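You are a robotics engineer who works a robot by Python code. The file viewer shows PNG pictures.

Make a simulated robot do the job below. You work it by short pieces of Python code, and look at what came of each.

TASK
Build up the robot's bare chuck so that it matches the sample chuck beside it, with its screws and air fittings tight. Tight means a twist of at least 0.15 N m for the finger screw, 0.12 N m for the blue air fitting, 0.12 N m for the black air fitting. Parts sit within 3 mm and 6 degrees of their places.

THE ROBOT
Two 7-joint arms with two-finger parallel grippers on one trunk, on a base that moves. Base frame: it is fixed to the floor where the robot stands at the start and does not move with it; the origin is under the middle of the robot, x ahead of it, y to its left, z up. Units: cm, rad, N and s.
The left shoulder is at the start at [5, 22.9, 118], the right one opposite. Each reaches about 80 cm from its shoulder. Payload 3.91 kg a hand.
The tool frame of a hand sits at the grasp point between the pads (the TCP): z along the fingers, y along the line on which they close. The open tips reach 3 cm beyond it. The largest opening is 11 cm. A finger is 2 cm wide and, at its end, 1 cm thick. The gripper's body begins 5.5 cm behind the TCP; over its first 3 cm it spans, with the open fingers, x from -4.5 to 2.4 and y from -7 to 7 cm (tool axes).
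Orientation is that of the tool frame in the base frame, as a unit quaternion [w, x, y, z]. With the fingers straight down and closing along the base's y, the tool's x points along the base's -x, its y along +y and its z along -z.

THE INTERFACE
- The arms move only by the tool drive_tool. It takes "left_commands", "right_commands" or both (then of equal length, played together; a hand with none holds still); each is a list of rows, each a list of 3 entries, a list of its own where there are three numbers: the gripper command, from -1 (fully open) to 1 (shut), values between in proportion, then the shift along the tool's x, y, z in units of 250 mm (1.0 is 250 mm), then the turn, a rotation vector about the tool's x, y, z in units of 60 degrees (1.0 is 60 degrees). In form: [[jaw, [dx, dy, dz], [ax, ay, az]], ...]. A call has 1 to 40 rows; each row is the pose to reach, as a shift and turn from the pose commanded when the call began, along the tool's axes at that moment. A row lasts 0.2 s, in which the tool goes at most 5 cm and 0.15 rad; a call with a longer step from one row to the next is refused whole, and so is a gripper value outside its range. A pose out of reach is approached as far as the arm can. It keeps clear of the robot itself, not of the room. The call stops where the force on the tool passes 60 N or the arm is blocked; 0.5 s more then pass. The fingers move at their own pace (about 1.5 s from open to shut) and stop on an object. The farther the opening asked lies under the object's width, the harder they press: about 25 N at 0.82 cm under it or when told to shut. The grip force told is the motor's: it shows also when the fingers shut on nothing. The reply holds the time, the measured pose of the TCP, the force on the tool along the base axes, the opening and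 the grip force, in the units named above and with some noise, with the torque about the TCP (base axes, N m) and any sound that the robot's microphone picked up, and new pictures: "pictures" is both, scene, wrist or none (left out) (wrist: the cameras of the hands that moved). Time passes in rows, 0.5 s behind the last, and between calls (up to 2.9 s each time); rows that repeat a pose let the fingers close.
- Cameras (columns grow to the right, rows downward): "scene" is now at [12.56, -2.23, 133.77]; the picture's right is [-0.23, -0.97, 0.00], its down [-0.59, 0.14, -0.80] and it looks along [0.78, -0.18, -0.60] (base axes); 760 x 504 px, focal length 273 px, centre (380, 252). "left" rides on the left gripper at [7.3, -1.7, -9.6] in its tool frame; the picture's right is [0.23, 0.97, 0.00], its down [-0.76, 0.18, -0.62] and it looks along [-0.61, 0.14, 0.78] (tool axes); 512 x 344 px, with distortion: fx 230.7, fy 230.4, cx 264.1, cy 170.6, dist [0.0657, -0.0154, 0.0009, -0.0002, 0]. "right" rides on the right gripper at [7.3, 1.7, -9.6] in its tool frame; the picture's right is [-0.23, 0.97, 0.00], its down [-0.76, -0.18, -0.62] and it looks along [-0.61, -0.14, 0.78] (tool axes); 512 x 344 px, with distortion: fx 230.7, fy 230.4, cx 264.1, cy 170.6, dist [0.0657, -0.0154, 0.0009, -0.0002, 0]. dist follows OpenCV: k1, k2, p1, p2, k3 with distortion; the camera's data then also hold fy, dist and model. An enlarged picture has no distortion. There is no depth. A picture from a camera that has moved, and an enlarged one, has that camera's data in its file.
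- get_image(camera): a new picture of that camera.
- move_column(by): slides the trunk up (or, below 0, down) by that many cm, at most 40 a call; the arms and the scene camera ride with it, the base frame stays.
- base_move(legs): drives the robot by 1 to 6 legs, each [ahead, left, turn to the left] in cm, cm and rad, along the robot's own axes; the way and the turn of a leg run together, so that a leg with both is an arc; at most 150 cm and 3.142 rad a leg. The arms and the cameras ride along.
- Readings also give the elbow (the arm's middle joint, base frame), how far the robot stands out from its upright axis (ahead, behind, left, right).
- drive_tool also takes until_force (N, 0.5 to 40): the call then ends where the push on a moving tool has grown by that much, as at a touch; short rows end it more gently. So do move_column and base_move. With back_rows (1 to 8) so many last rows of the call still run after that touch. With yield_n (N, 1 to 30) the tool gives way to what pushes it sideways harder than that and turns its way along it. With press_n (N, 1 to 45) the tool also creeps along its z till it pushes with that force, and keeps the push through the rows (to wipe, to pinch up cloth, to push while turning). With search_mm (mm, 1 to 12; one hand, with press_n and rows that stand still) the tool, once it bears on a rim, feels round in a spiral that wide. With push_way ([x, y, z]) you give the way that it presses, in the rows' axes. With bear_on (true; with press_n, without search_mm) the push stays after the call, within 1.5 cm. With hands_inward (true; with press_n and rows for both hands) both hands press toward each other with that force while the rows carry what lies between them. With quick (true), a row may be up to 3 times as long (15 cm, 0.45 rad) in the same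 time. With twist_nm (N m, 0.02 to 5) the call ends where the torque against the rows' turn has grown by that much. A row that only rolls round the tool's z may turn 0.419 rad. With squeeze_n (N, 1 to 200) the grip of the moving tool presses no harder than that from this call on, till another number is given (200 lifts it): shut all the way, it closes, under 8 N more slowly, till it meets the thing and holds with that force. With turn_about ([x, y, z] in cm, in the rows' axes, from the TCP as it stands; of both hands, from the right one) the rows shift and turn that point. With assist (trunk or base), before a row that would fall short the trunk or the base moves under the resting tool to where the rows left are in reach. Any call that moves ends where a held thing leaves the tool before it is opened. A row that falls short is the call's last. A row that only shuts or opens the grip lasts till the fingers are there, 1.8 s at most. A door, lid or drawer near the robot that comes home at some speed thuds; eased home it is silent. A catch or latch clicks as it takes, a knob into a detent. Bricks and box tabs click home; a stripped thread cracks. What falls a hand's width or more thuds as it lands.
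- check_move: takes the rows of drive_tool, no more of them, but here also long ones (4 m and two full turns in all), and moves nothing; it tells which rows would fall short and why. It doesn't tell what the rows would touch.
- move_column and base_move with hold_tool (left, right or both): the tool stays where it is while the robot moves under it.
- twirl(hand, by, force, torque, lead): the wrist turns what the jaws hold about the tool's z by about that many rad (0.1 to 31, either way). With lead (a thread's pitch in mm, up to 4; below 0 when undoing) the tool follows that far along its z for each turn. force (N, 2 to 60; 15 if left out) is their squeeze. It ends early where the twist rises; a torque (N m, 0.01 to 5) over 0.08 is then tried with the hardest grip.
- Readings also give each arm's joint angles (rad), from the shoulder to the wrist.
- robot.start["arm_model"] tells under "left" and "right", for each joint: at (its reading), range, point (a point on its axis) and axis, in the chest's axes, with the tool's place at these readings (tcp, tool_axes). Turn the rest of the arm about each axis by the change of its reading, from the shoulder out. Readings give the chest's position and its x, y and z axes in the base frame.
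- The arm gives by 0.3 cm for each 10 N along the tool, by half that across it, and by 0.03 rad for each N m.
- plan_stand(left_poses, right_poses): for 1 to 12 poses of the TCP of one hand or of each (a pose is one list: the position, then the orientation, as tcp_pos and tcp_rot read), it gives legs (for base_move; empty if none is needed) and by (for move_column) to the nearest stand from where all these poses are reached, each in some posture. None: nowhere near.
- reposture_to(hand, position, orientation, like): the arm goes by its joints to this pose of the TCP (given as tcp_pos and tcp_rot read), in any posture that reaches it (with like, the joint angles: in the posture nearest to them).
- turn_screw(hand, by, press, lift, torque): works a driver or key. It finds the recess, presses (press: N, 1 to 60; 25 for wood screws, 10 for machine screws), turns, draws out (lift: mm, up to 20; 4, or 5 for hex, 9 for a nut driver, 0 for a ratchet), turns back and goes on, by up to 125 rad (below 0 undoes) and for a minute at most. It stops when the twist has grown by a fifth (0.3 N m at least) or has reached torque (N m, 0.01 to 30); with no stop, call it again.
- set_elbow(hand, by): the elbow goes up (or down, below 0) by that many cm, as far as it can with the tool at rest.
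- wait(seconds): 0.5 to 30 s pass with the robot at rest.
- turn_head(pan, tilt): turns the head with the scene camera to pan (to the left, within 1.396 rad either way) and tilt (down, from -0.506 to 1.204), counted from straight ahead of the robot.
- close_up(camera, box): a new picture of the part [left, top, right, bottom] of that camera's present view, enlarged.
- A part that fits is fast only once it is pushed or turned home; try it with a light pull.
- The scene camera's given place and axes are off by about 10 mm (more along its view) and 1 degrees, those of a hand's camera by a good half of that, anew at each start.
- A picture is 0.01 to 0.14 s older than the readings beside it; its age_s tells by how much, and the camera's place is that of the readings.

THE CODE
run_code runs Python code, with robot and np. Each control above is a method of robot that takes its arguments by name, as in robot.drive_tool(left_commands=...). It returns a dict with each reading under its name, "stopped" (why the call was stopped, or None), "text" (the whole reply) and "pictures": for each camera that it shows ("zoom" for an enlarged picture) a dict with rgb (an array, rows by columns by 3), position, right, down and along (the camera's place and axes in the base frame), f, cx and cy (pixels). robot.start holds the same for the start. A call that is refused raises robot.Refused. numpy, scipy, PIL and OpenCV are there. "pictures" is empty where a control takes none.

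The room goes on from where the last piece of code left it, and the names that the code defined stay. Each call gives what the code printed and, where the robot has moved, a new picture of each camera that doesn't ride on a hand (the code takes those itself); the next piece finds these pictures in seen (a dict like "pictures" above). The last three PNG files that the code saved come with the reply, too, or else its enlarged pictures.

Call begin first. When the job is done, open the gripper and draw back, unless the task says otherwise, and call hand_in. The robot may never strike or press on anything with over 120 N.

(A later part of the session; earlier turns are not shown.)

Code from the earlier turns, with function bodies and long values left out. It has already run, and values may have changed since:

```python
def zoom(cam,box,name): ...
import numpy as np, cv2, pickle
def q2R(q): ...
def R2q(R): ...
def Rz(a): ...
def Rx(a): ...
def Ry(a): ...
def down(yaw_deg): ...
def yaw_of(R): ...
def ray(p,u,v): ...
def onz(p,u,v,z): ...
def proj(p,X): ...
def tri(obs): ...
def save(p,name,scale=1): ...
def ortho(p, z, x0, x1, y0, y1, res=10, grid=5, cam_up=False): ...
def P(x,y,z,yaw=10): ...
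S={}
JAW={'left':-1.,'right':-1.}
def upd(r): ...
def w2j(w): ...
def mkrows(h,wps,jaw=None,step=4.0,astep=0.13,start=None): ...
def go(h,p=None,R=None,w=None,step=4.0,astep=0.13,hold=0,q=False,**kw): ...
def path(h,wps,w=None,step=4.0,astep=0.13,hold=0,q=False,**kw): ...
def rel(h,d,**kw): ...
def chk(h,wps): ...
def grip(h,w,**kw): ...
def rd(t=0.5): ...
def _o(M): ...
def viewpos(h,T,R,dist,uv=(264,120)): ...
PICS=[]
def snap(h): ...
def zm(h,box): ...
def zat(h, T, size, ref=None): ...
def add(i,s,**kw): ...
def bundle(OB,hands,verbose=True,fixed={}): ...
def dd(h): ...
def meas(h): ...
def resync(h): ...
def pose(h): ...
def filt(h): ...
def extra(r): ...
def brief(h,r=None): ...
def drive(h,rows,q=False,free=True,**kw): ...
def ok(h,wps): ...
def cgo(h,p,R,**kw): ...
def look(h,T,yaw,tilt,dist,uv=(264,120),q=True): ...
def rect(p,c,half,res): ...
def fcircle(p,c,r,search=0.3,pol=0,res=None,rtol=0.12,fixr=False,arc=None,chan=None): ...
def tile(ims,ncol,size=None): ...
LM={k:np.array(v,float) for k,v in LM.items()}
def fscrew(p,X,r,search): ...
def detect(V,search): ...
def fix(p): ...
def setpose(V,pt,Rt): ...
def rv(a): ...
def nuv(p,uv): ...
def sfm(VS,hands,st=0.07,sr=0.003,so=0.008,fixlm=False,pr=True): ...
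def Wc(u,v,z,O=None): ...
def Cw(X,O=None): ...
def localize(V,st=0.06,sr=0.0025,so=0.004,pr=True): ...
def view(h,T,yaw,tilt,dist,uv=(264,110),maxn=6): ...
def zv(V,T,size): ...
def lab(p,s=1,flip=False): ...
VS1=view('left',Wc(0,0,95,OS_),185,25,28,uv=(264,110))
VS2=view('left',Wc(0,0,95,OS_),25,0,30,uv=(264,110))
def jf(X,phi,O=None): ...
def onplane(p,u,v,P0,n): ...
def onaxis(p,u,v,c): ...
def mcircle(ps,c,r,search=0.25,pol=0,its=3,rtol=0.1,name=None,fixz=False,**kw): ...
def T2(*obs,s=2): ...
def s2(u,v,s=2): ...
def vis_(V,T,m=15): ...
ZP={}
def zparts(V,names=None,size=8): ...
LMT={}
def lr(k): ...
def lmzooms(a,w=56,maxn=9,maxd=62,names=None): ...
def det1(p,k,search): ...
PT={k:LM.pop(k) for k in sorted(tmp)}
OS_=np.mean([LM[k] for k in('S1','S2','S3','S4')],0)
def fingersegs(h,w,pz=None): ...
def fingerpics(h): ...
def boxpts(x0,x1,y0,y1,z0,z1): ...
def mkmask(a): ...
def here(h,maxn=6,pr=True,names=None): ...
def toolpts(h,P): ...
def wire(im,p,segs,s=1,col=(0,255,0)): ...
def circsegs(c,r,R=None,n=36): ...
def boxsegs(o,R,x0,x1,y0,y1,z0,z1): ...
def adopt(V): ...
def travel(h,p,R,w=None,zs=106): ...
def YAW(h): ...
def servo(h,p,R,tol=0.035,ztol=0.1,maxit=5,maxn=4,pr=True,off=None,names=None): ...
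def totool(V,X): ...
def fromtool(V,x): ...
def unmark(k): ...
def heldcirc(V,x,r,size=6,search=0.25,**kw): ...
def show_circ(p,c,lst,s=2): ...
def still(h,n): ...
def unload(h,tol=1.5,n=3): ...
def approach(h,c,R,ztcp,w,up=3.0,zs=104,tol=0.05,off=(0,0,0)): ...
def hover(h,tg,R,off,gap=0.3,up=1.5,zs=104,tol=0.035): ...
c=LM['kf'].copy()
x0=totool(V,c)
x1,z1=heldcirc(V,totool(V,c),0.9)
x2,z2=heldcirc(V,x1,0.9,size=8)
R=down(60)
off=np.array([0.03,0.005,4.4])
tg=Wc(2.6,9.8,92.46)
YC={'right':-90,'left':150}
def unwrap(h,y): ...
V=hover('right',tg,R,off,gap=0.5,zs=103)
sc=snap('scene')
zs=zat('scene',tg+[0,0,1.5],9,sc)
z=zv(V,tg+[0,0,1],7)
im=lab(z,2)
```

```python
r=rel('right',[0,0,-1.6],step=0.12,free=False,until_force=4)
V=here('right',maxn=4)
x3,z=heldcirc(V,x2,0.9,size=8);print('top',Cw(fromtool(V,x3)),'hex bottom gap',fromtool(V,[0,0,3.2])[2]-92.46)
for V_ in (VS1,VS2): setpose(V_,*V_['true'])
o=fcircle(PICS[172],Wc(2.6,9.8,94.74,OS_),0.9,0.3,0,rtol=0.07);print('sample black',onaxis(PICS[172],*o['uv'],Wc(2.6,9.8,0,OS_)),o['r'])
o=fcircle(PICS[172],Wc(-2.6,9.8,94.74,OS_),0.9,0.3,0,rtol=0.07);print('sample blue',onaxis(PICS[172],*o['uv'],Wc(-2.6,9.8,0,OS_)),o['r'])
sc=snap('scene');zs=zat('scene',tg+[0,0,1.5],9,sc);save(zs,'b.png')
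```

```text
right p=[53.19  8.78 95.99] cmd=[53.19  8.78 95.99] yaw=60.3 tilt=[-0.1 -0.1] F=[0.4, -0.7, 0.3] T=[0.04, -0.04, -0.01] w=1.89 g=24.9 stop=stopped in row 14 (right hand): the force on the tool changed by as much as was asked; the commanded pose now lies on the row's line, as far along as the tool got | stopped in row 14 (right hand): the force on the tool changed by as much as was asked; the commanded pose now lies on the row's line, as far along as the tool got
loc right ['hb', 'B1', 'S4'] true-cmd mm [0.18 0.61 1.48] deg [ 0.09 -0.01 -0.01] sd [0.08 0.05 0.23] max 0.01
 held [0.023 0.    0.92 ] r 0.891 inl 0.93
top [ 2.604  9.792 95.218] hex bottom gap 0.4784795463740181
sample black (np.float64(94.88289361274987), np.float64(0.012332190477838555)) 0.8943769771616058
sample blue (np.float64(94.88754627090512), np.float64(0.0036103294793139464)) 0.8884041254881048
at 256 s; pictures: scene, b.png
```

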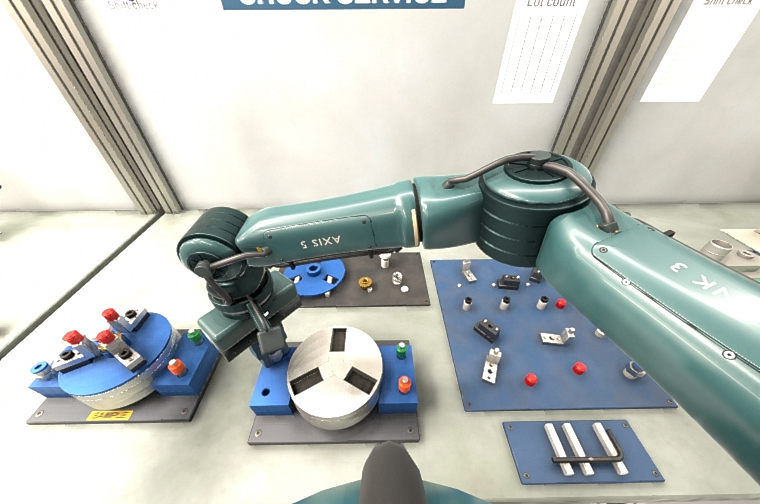

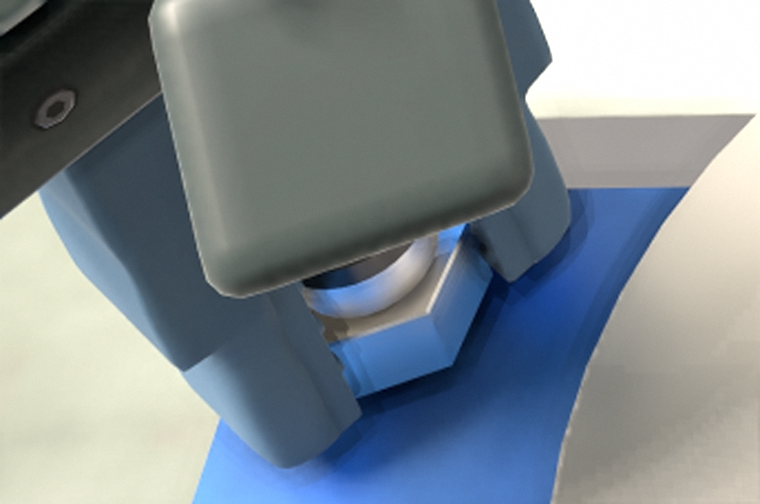

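```python
def turnrows(h,deg,step=0.2,dz=0.0,pre=0):
    a=np.radians(deg);n=int(np.ceil(abs(a)/step))
    return still(h,pre)+[[JAW[h],[0,0,dz/25*i/n],[0,0,a*i/n/(np.pi/3)]] for i in range(1,n+1)]
r=drive('right',turnrows('right',240,pre=3),press_n=4,twist_nm=0.1,turn_about=[0.025,0,0])
V=here('right',maxn=4)
x3,z=heldcirc(V,x2,0.9,size=8);print('top',Cw(fromtool(V,x3)));save(z,'a.png')
print(rd()['text'])
```

```text
right p=[53.19  8.76 96.02] cmd=[53.19  8.76 96.02] yaw=-180.0 tilt=[0.1 0. ] F=[0.0, 0.4, 3.2] T=[-0.03, 0.0, 0.01] w=1.89 g=24.7 stop=None
loc right ['B2', 'S3', 'S4'] true-cmd mm [-0.28  0.63  0.55] deg [ 0.02 -0.08 -0.12] sd [0.07 0.09 0.21] max 0.01
 held [ 0.003 -0.     0.92 ] r 0.876 inl 0.89
top [ 2.574  9.802 95.155]
clock: 261.7
left_tcp_pos: [51.75, 41.9, 119.78]
left_tcp_rot: [-0.001, 0.767, -0.642, 0.0]
left_ft_force: [-0.7, -0.7, -0.4]
left_mean force: [-0.14, -0.36, 0.22]
left_wrist_torque: [-0.01, 0.01, 0.0]
left_grip_width: 10.99
left_grip_force: 0.0
left_joint angles: [2.536, 1.285, -2.117, 1.48, -1.358, 1.981, -1.382]
left_elbow: [24.32, 40.26, 126.36]
right_tcp_pos: [53.19, 8.76, 96.02]
right_tcp_rot: [-0.001, 1.0, 0.0, 0.0]
right_ft_force: [0.4, 1.6, 3.7]
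right_mean force: [0.23, 0.86, 3.45]
right_wrist_torque: [-0.06, -0.01, 0.01]
right_grip_width: 1.89
right_grip_force: 25.4
right_joint angles: [1.74, -0.283, -1.848, 1.36, -1.335, 1.292, 1.742]
right_elbow: [55.92, -19.85, 122.82]
trunk travel left (down, up): [-40.5, 9.8]
robot x, y, heading: [21.07, -13.01, 0.153]
stands out: [46.1, 29.5, 58.0, 29.5]
chest position: [20.74, -13.06, 118.4]
chest axes: [[0.9883, 0.1525, 0.0002], [-0.1525, 0.9883, 0.0], [-0.0002, 0.0, 1.0]]
head pan, tilt: [0.0, 0.7]
at 262 s; pictures: scene, a.png
```

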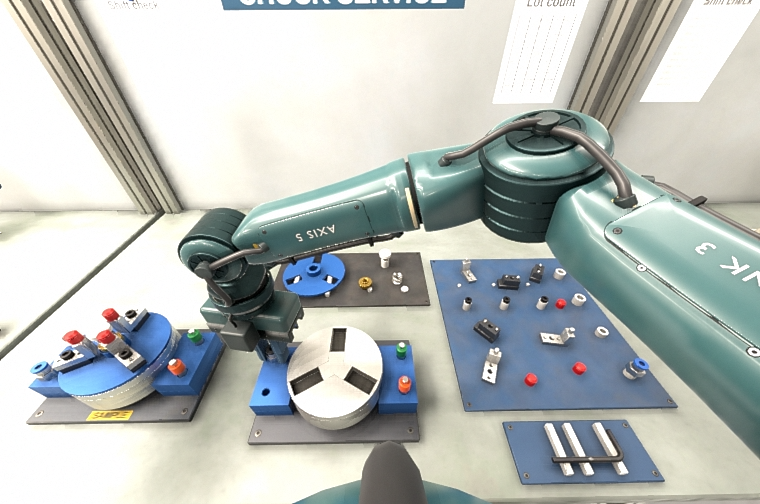

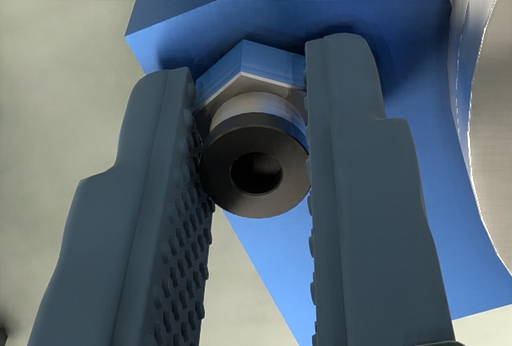

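```python
def fit_stroke(h,tg,ztop,deg=240,twist=0.1,back=240,w=2.9):
    unload(h,tol=2.0,n=2)
    grip(h,w,q=True)
    y=YAW(h)+back
    p=pose(h)[0]
    drive(h,turnrows(h,-back,step=0.3,dz=-0.1),q=True,free=False)
    V=servo(h,[tg[0],tg[1],ztop+0.92],down(y),tol=0.05,ztol=0.12,maxit=3,pr=False)
    X=np.array([tg[0],tg[1],ztop]);z=zv(V,X,7);o=fcircle(z,X,0.9,0.25,0,rtol=0.07)
    zt=onaxis(z,*o['uv'],tg)
    grip(h,0,q=True)
    w0=S[h+'_grip_width'];y0=yaw_of(meas(h)[1])
    r=drive(h,turnrows(h,deg,pre=2),press_n=3,twist_nm=twist)
    print('top before %.3f (%.3f) w %.2f turned %.0f'%(zt[0],zt[1],w0,(y0-yaw_of(meas(h)[1]))%360))
    return r,zt[0]
zt=95.15
for i in range(5):
    r,zt=fit_stroke('right',tg,zt); zt-=0.06
    if r['stopped']: break
```

```text
unloaded [0.07 0.47 2.79]
right p=[53.21  8.72 95.97] cmd=[53.21  8.72 95.97] yaw=179.8 tilt=[0.  0.1] F=[2.7, -0.4, 1.7] T=[-0.02, 0.02, 0.02] w=1.89 g=25.0 stop=None
top before 95.148 (0.005) w 1.89 turned 240
 unloaded [ 1.09 -0.16  0.2 ]
right p=[53.32  8.82 95.91] cmd=[53.32  8.82 95.91] yaw=179.9 tilt=[-0.  -0.1] F=[2.9, 0.7, 2.7] T=[0.0, 0.0, 0.02] w=1.88 g=25.0 stop=None
top before 95.050 (0.001) w 1.88 turned 240
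 unloaded [2.31 1.41 0.43]
right p=[53.25  8.8  95.78] cmd=[53.25  8.8  95.78] yaw=180.0 tilt=[-0.2  0.1] F=[-1.9, -0.2, 3.7] T=[-0.01, -0.01, -0.01] w=1.91 g=25.0 stop=None
top before 94.965 (0.008) w 1.91 turned 240
 unloaded [-0.02 -0.39  0.01]
right p=[53.28  8.84 95.86] cmd=[53.28  8.84 95.86] yaw=-45.6 tilt=[0. 0.] F=[-0.6, 0.8, 1.1] T=[0.02, 0.03, -0.16] w=1.88 g=25.1 stop=stopped in row 13 (right hand): the torque grew by the amount asked; the commanded pose is now the measured one | stopped in row 13 (right hand): the torque grew by the amount asked; the commanded pose is now the measured one
top before 94.859 (0.005) w 1.88 turned 106
at 308 s; pictures: scene, 1039_zoom.png, 1040_zoom.png, 1041_zoom.png
```

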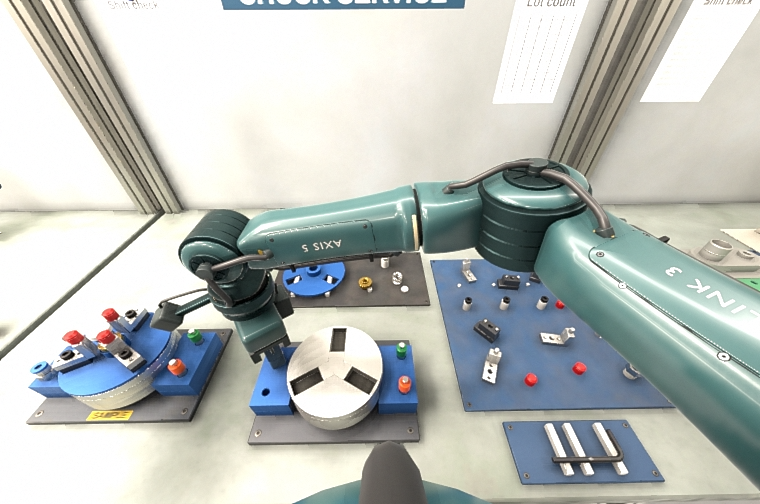

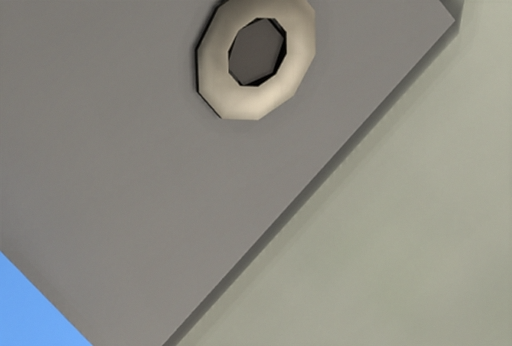

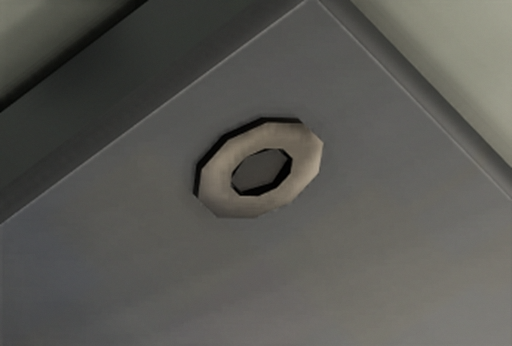

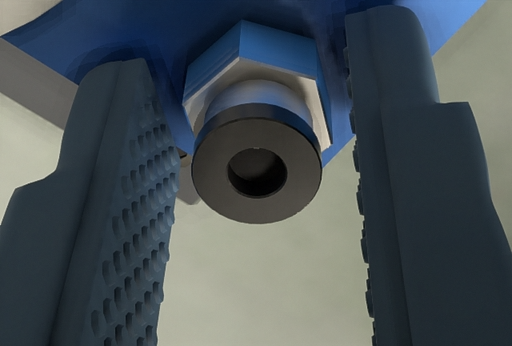

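```python
def mtorque(h,n=6):
    T=[];F=[]
    for i in range(n):
        r=rd(0.5);T.append(r[h+'_wrist_torque']);F.append(r[h+'_mean force'])
    return np.mean(T,0),np.mean(F,0)
print(mtorque('right'))
for i in range(8):
    drive('right',turnrows('right',1.0),q=True,free=False)
    T,F=mtorque('right',4);print(yaw_of(meas('right')[1]).round(1),T,F,S['right_grip_width'],extra(r)[:0])
    if T[2]<-0.19: break
V=here('right',maxn=4)
z=zv(V,tg+[0,0,1.5],7);save(z,'a.png')
```

```text
(array([ 0.005,  0.003, -0.125]), array([-0.285, -0.055, -0.068]))
-45.9 [-0.005  0.     0.138] [ 0.115  0.225 -0.098] 1.88 []
-47.1 [-0.015  0.015  0.143] [ 0.015  0.103 -0.107] 1.88 []
-47.8 [-0.007 -0.012  0.148] [ 0.18   0.03  -0.015] 1.88 []
-49.0 [-0.018 -0.015  0.145] [ 0.163 -0.     0.242] 1.88 []
-49.7 [ 0.007 -0.003  0.17 ] [-0.103  0.06  -0.12 ] 1.88 []
-51.1 [0.003 0.005 0.163] [ 0.057  0.085 -0.033] 1.88 []
-51.8 [0.    0.025 0.188] [0.212 0.312 0.07 ] 1.88 []
-53.1 [-0.005  0.015  0.18 ] [0.065 0.062 0.01 ] 1.88 []
loc right ['hb', 'B2', 'B1', 'C1'] true-cmd mm [-1.18  0.12  0.11] deg [-0.13 -0.08  0.63] sd [0.06 0.1  0.07] max 0.03
at 332 s; pictures: scene, a.png
```

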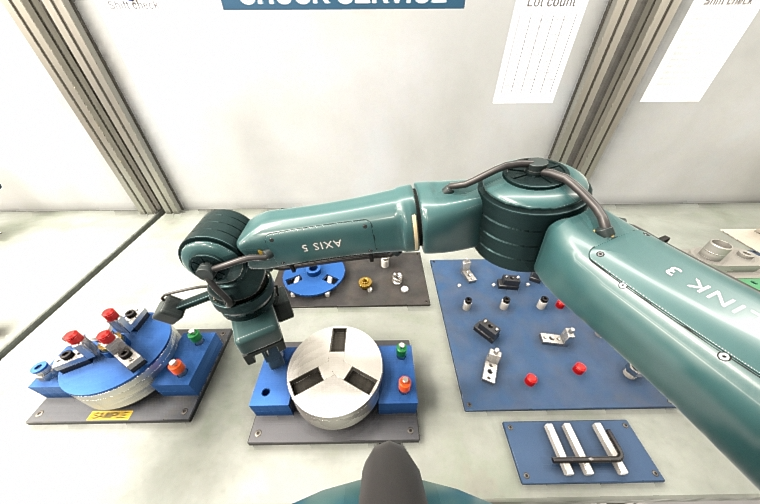

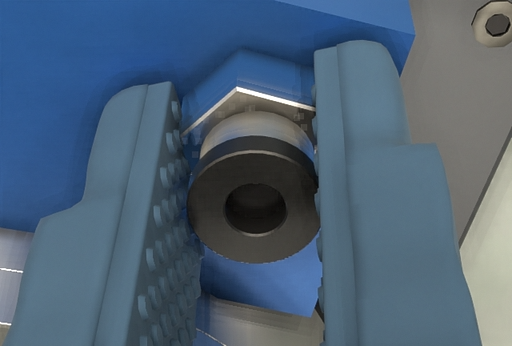

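```python
drive('right',turnrows('right',3.0,step=0.02),q=True,free=False)
print(mtorque('right',6))
grip('right',3.0,q=True)
resync('right')
V=here('right',maxn=4);adopt(V)
X=np.array([tg[0],tg[1],94.82]);z=zv(V,X,7);o=fcircle(z,X,0.9,0.25,0,rtol=0.07);print(onaxis(z,*o['uv'],tg));save(z,'b.png')
rel('right',[0,0,7],step=1.5,q=True)
travel('right',Wc(8,-5,104),down(-20.7),zs=103)
c=LM['bf'].copy();R=down(-20.7)
V=approach('right',c,R,92.85,3.6,up=2.8,zs=103,tol=0.06)
z=zv(V,c-[0,0,1],8); save(show_circ(z,c,[(0.9,c[2]),(1.1,90.65)]),'a.png')
```

```text
(array([-0.013, -0.003,  0.195]), array([0.002, 0.125, 0.047]))
loc right ['hb', 'B2', 'B1', 'C1'] true-cmd mm [-1.13  0.12  0.03] deg [-0.09 -0.06  0.09] sd [0.06 0.1  0.07] max 0.04
(np.float64(94.88341596055345), np.float64(0.007028042221894537))
 servo ['bf', 'r2', 'M4', 't3'] err mm [-1.13  0.94  2.03] deg [ 0.08 -0.18 -0.27] sd [0.05 0.08 0.06]
 servo ['bf', 'r2', 'M4', 't3'] err mm [-0.99 -0.2  -0.39] deg [ 0.01 -0.06 -0.31] sd [0.05 0.08 0.06]
 servo ['bf', 'r2', 'M4', 't3'] err mm [-0.06 -0.79 -1.31] deg [-0.03 -0.07  0.19] sd [0.04 0.05 0.05]
 servo ['bf', 'r2', 'M4', 't3'] err mm [-0.06 -0.7  -0.08] deg [-0.03 -0.07  0.19] sd [0.04 0.05 0.05]
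 servo ['bf', 'r2', 'M4', 't3'] err mm [-0.27  0.23 -0.03] deg [-0.01 -0.07  0.16] sd [0.04 0.05 0.06]
at 346 s; pictures: scene, b.png, a.png
```

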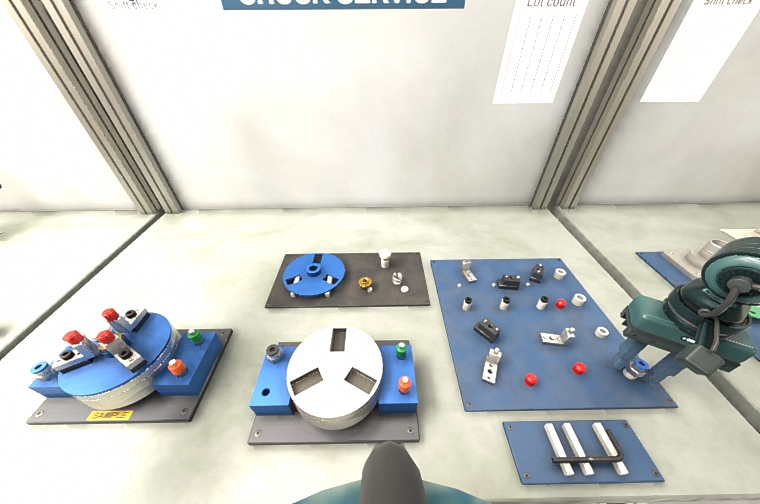

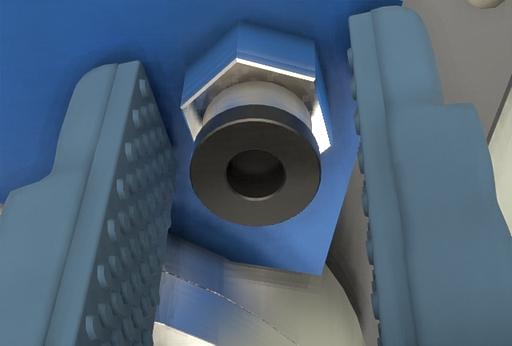

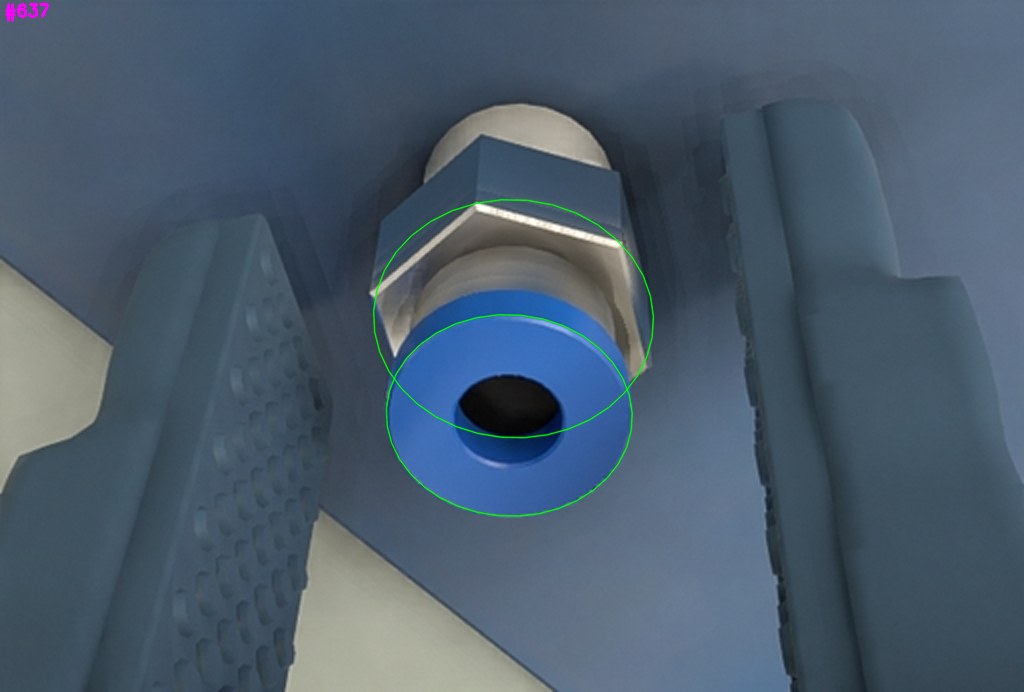

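```python
LM['kf2']=Wc(2.6,9.8,94.885);LMT['kf2']=(0.895,0)
unmark('bf');x0=totool(V,c);print(x0)
grip('right',0)
V=here('right',maxn=4);adopt(V)
x1,z1=heldcirc(V,totool(V,c),0.9,size=8)
rel('right',[0,0,3],step=0.6,free=False,until_force=12)
R=down(50);off=np.array([x1[0],0.005,x1[2]+3.1]);tg=Wc(-2.6,9.8,92.46)
unmark('hb')
travel('right',Wc(8,0,104),down(-20),zs=103)
V=hover('right',tg,R,off,gap=0.3,zs=103)
x2,z2=heldcirc(V,x1,0.9,size=8)
sc=snap('scene');zs=zat('scene',tg+[0,0,1.5],9,sc);save(zs,'b.png')
z=zv(V,tg+[0,0,1],7);im=lab(z,2)
wire(im,z,circsegs(fromtool(V,off),0.5),2);wire(im,z,circsegs(tg,0.61),2,(255,0,0));save(im,'a.png')
```

```text
[0.032 0.012 0.905]
right p=[ 60.84 -47.56  92.88] cmd=[ 60.79 -47.49  92.85] yaw=-21.0 tilt=[-0.1  0. ] F=[0.5, -0.6, -0.8] T=[0.01, -0.01, 0.02] w=1.88 g=25.2 stop=None
loc right ['r2', 'M4', 't3'] true-cmd mm [-0.01 -0.02 -0.03] deg [0.03 0.   0.  ] sd [0.04 0.08 0.06] max 0.00
 held [0.036 0.009 0.902] r 0.890 inl 0.96
right p=[ 60.61 -47.53  95.82] cmd=[ 60.79 -47.49  95.85] yaw=-21.0 tilt=[-0.1 -0.1] F=[0.3, -0.5, -0.4] T=[0.01, 0.0, 0.02] w=1.88 g=24.4 stop=None
 servo ['B1', 'S4'] err mm [ 0.99 -0.24  0.87] deg [ 0.04 -0.01  0.05] sd [0.21 0.11 0.35]
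 servo ['B1', 'S4'] err mm [-0.53 -0.16 -0.06] deg [0.03 0.04 0.08] sd [0.19 0.09 0.35]
 servo ['B1', 'S4'] err mm [ 0.22  0.53 -0.81] deg [0.04 0.02 0.12] sd [0.19 0.09 0.35]
 servo ['B1', 'S4'] err mm [0.43 0.58 0.04] deg [0.08 0.01 0.08] sd [0.19 0.09 0.36]
 servo ['B1', 'S4'] err mm [-0.59  0.25  0.15] deg [0.11 0.05 0.06] sd [0.19 0.09 0.36]
 servo ['B1', 'S4'] err mm [-0.53 -0.23 -0.75] deg [ 0.    0.02 -0.17] sd [0.19 0.09 0.36]
 servo ['B1', 'S4'] err mm [ 0.47 -0.05 -0.29] deg [-0.03 -0.01 -0.16] sd [0.19 0.09 0.35]
 held [ 0.014 -0.002  0.902] r 0.874 inl 0.92
at 360 s; pictures: scene, b.png, a.png
```

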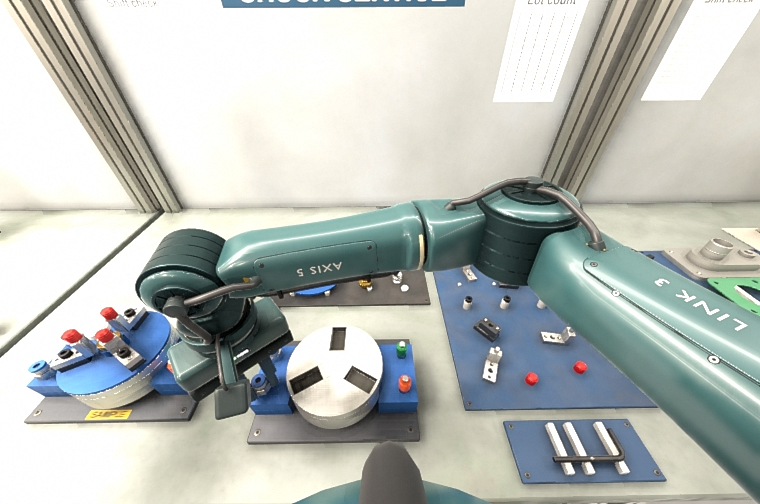

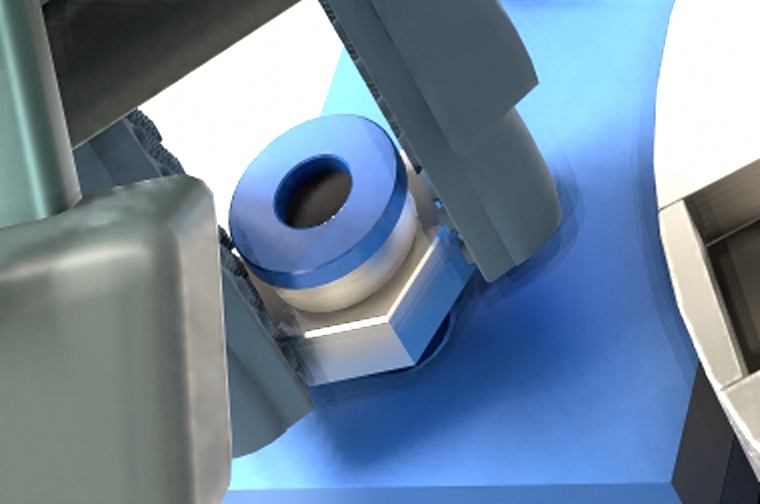

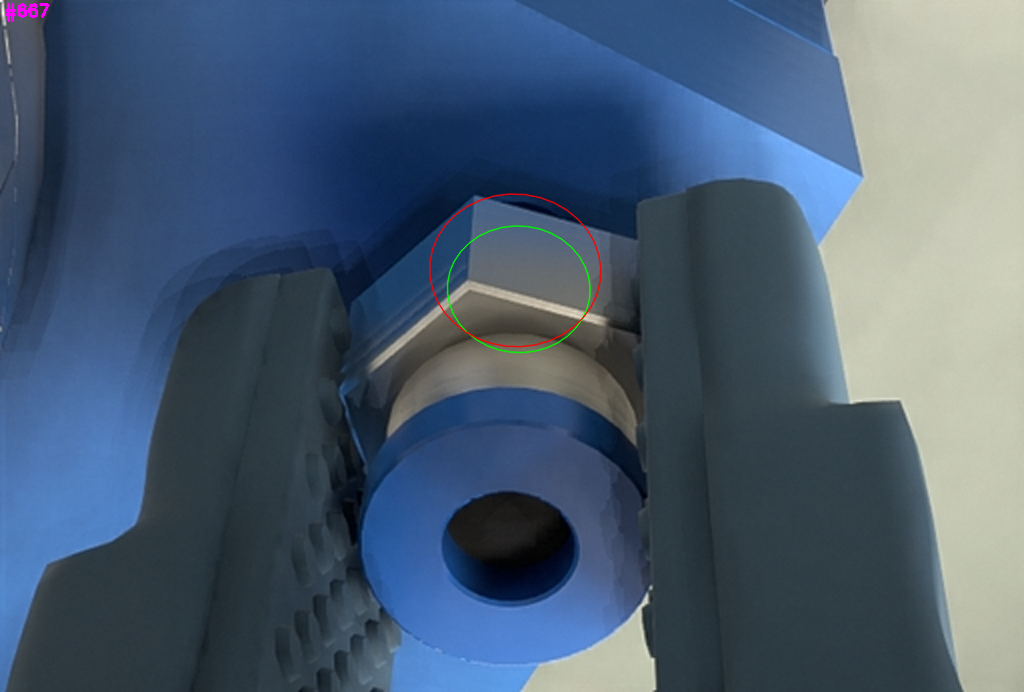

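```python
r=rel('right',[0,0,-1.0],step=0.1,free=False,until_force=4)
V=here('right',maxn=4)
x3,z=heldcirc(V,x2,0.9,size=8);top=fromtool(V,x3);print('top',Cw(top))
if top[2]<95.35:
    r=drive('right',turnrows('right',240,pre=3),press_n=4,twist_nm=0.1,turn_about=[0.02,0,0])
    V=here('right',maxn=4)
    x3,z=heldcirc(V,x2,0.9,size=8);print('top',Cw(fromtool(V,x3)))
save(z,'a.png')
```

```text
right p=[48.03  8.04 96.27] cmd=[48.03  8.04 96.27] yaw=50.3 tilt=[-0.1 -0.2] F=[-0.5, 0.3, -0.3] T=[-0.03, -0.04, 0.02] w=1.88 g=25.1 stop=stopped in row 9 (right hand): the force on the tool changed by as much as was asked; the commanded pose now lies on the row's line, as far along as the tool got | stopped in row 9 (right hand): the force on the tool changed by as much as was asked; the commanded pose now lies on the row's line, as far along as the tool got
loc right ['B1', 'S4'] true-cmd mm [ 0.41 -0.35 -0.53] deg [-0.09 -0.04 -0.14] sd [0.18 0.08 0.37] max 0.01
 held [0.021 0.003 0.902] r 0.871 inl 0.83
top [-2.603  9.802 95.315]
right p=[48.04  8.02 96.14] cmd=[48.04  8.02 96.14] yaw=170.1 tilt=[ 0.2 -0.4] F=[-0.1, 1.2, 1.4] T=[-0.16, -0.08, 0.04] w=1.88 g=25.1 stop=None
loc right ['kf2', 'S3', 'S4'] true-cmd mm [-0.16 -0.39 -0.77] deg [ 0.07 -0.04  0.01] sd [0.04 0.05 0.13] max 0.01
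 held [ 0.023 -0.006  0.902] r 0.878 inl 0.85
top [-2.606  9.802 95.161]
at 367 s; pictures: scene, a.png
```

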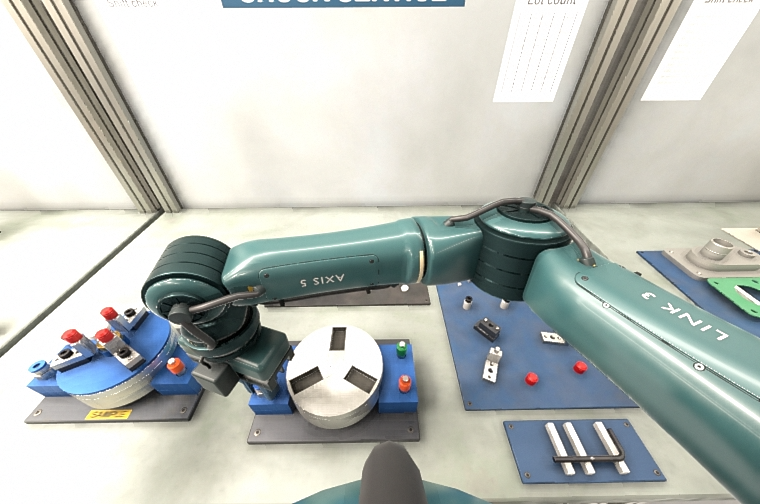

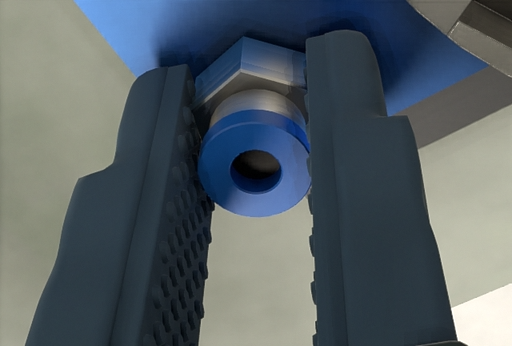

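```python
zt=95.16
for i in range(5):
    r,zt=fit_stroke('right',tg,zt,twist=0.08); zt-=0.08
    if r['stopped']: break
print(mtorque('right',4))
sc=snap('scene');zs=zat('scene',tg+[0,0,1.5],12,sc);save(zs,'b.png')
```

```text
unloaded [-0.13  1.29  0.14]
right p=[47.99  7.95 95.97] cmd=[47.99  7.95 95.97] yaw=169.9 tilt=[ 0.1 -0.2] F=[0.3, 0.1, 2.9] T=[-0.03, 0.04, 0.01] w=1.9 g=25.0 stop=None
top before 95.199 (0.006) w 1.90 turned 240
 unloaded [-0.19  0.54  0.54]
right p=[48.07  8.03 95.9 ] cmd=[48.07  8.03 95.9 ] yaw=169.8 tilt=[-0.1  0. ] F=[0.6, 0.4, 3.5] T=[0.02, -0.02, 0.03] w=1.89 g=24.9 stop=None
top before 94.838 (0.010) w 1.89 turned 241
 unloaded [ 2.08  0.44 -0.14]
right p=[48.09  7.99 95.4 ] cmd=[48.09  7.99 95.4 ] yaw=169.9 tilt=[0.  0.1] F=[1.3, -0.2, 3.1] T=[-0.07, -0.03, 0.01] w=1.91 g=24.4 stop=None
top before 94.668 (0.013) w 1.91 turned 240
 unloaded [ 0.39 -0.17  0.05]
right p=[48.03  8.03 95.72] cmd=[48.03  8.03 95.72] yaw=44.4 tilt=[-0.1 -0. ] F=[-0.3, -0.1, -0.1] T=[0.0, -0.01, -0.04] w=1.9 g=25.0 stop=stopped in row 4 (right hand): the torque grew by the amount asked; the commanded pose is now the measured one | stopped in row 4 (right hand): the torque grew by the amount asked; the commanded pose is now the measured one
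top before 94.549 (0.011) w 1.90 turned 5
(array([-0.025,  0.023, -0.01 ]), array([ 0.007, -0.06 ,  0.13 ]))
at 414 s; pictures: scene, b.png
```

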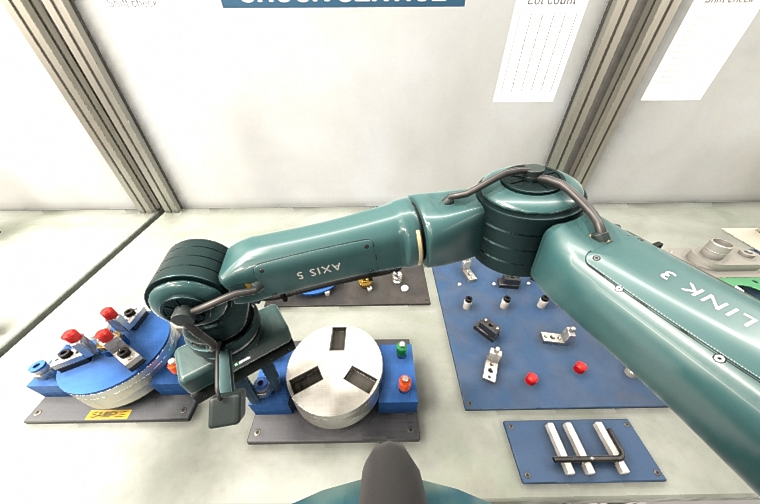

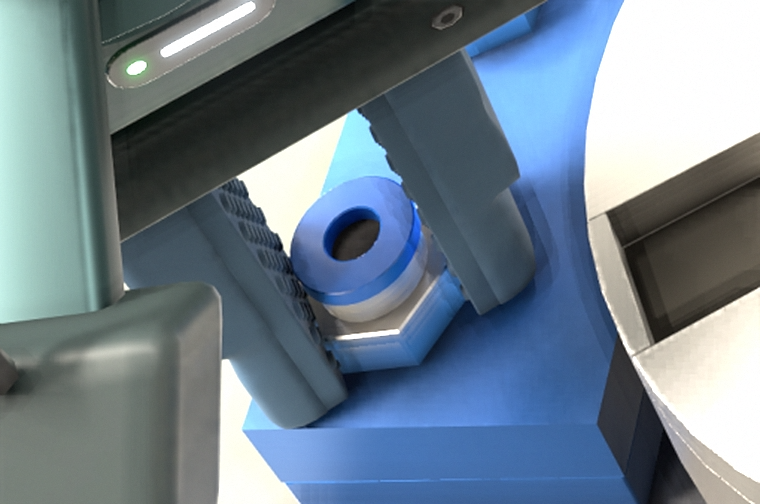

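```python
V=here('right',maxn=4);print(V['true'][0])
for i in range(6):
    drive('right',turnrows('right',2.0,step=0.02),q=True,free=False)
    T,F=mtorque('right',3);print(yaw_of(meas('right')[1]).round(1),T,F,S['right_grip_width'])
    if T[2]>0.17: break
V=here('right',maxn=4)
z=zv(V,tg+[0,0,1.5],7);save(show_circ(z,tg,[(0.9,94.885),(0.39,94.885)]),'a.png')
```

```text
loc right ['B1', 'S4'] true-cmd mm [ 0.4  -0.31 -0.73] deg [-0.13 -0.04 -0.03] sd [0.17 0.08 0.38] max 0.00
[48.07   7.999 95.647]
42.6 [0.023 0.003 0.03 ] [0.03  0.053 0.097] 1.9
40.2 [ 0.033 -0.003  0.03 ] [2.603 0.663 0.253] 1.9
38.5 [0.023 0.017 0.11 ] [ 2.873 -1.867  0.197] 1.9
36.6 [0.013 0.013 0.057] [0.463 0.317 0.03 ] 1.9
34.4 [-0.01  -0.007  0.043] [0.203 0.11  0.023] 1.9
32.5 [ 0.    -0.017  0.04 ] [-0.013 -0.007 -0.1  ] 1.9
loc right ['B1', 'S4', 'C4'] true-cmd mm [ 0.6  -0.42 -1.15] deg [0.01 0.11 0.04] sd [0.09 0.07 0.11] max 0.01
at 427 s; pictures: scene, a.png
```

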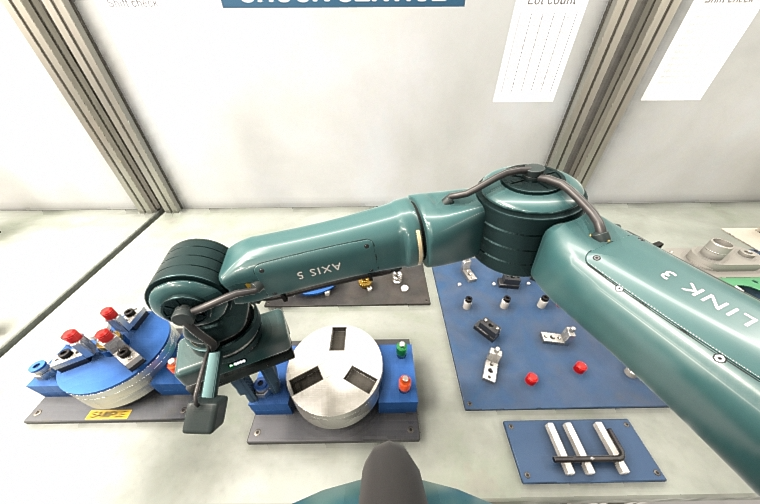

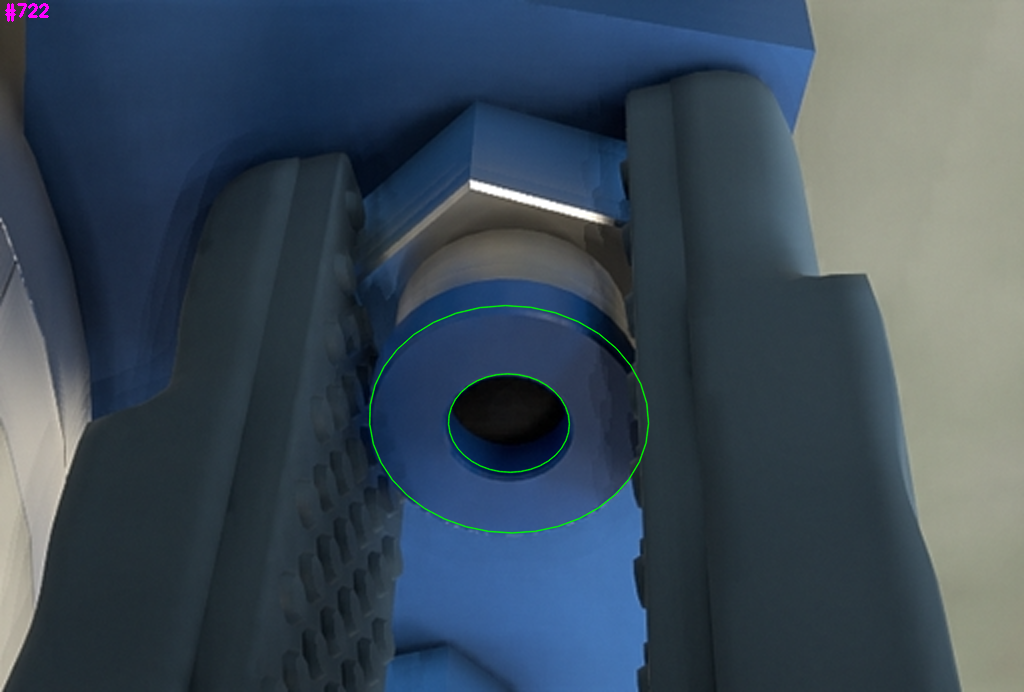

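```python
for i in range(30):
    drive('right',turnrows('right',8.0,step=0.04),q=True,free=False)
    T,F=mtorque('right',2);print(yaw_of(meas('right')[1]).round(1),T,F,S['right_grip_width'])
    if T[2]>0.10 and np.linalg.norm(F)<2 or T[2]>0.16: break
```

```text
24.4 [0.04  0.025 0.02 ] [ 0.18  -0.155  0.01 ] 1.9
16.6 [-0.015  0.01   0.08 ] [ 0.06  0.03 -0.18] 1.9
8.7 [0.03  0.015 0.12 ] [ 0.375 -2.97   0.31 ] 1.9
0.3 [-0.055 -0.015  0.05 ] [ 0.475 -0.595  2.81 ] 1.9
-7.7 [0.025 0.01  0.035] [-0.015  0.1    0.41 ] 1.9
-15.5 [-0.005 -0.03   0.015] [ 0.085 -0.235  0.005] 1.9
-23.4 [-0.01   0.015  0.075] [ 0.21 -3.15  2.94] 1.9
-31.7 [-0.005  0.015  0.015] [ 0.015 -0.45  -0.26 ] 1.9
-39.5 [0.03  0.025 0.035] [ 0.3  -0.27 -0.32] 1.9
-47.5 [0.005 0.05  0.09 ] [ 0.245 -0.265  0.24 ] 1.9
-55.5 [-0.025  0.025  0.165] [ 0.17  0.25 -0.02] 1.9
at 450 s; pictures: scene
```

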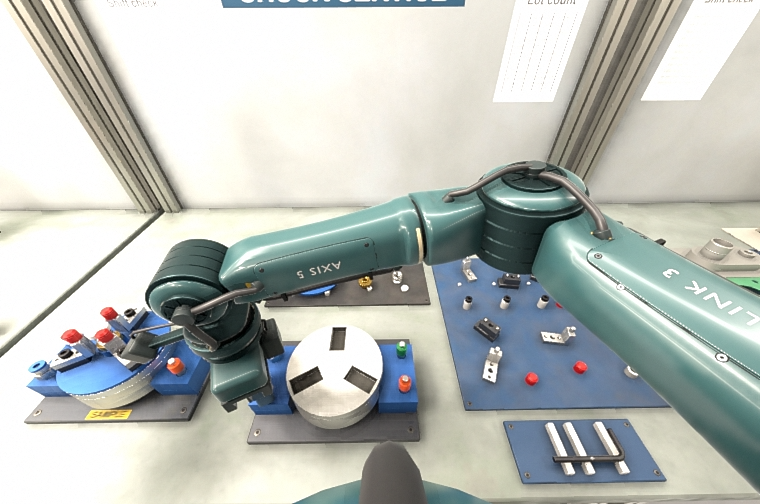

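```python
for i in range(6):
    drive('right',turnrows('right',2.0,step=0.02),q=True,free=False)
    T,F=mtorque('right',6);print(yaw_of(meas('right')[1]).round(1),T,F,S['right_grip_width'])
    if T[2]>0.19: break
grip('right',3.0,q=True)
resync('right')
rel('right',[0,0,7],step=1.5,q=True)
cgo('right',Wc(0,7,103),down(-80),w=8,hold=1)
V=here('right');adopt(V)
z=zv(V,Wc(0,9.8,94),12);im=show_circ(z,Wc(-2.6,9.8,0),[(0.9,94.885),(0.39,94.885)]);wire(im,z,circsegs(LM['kf2'],0.9),2);save(im,'a.png')
```

```text
-57.5 [ 0.002 -0.012  0.167] [-0.185 -0.088  0.05 ] 1.9
-59.5 [ 0.007 -0.005  0.19 ] [ 0.318 -0.198  0.148] 1.9
-61.3 [ 0.002 -0.022  0.198] [ 0.197 -0.002 -0.08 ] 1.9
right p=[ 51.1    5.69 102.92] cmd=[ 51.09   5.66 102.97] yaw=-80.3 tilt=[0.1 0.1] F=[1.5, -0.8, 0.3] T=[0.0, 0.02, 0.0] w=8.05 g=0.1 stop=None
loc right ['kf2', 'B2', 'B1', 'B3', 'M2'] true-cmd mm [-0.57  0.06 -0.85] deg [ 0.26  0.   -0.26] sd [0.05 0.08 0.1 ] max 0.17
at 465 s; pictures: scene, a.png
```

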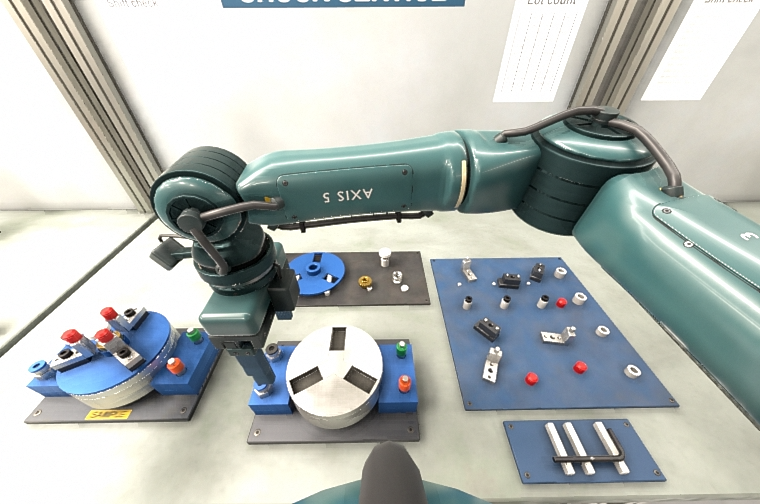

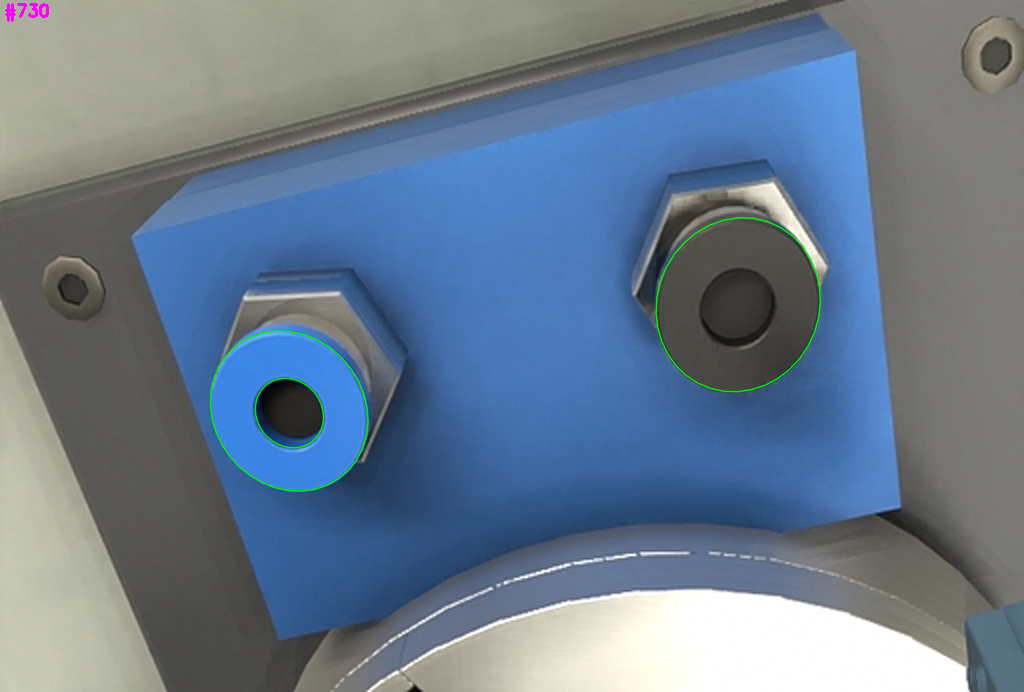

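```python
LM['bf2']=Wc(-2.6,9.8,94.885);LMT['bf2']=(0.895,0)
ZM=88.46
JP={'J1':(PT['j1h'][:2],48.8),'J2':(PT['j2h'][:2],91.1),'J3':(PT['j3h'][:2],-23.4)}
def jawsegs(o,R):
    # o: point on top face at the screw hole; local x toward the nose, z up
    sg=boxsegs(o,R,-1.57,1.63,-0.9,0.9,-1.4,0)+boxsegs(o,R,-1.67,2.43,-1.08,1.08,-2.6,-1.4)
    for x in(-1.13,1.13): sg+=circsegs(np.array(o)+R@[x,0,0.55],0.15,R,12)
    return sg+circsegs(o,0.45,R,16)
ims=[]
for k,(c,a) in JP.items():
    for p in ZP[k][:2]:
        ims.append(wire(lab(p,1.5),p,jawsegs([c[0],c[1],91.05],Rz(np.radians(a))),1.5))
save(tile(ims,2),'a.png');_=snap('right')
```

```text
at 465 s; pictures: a.png
```

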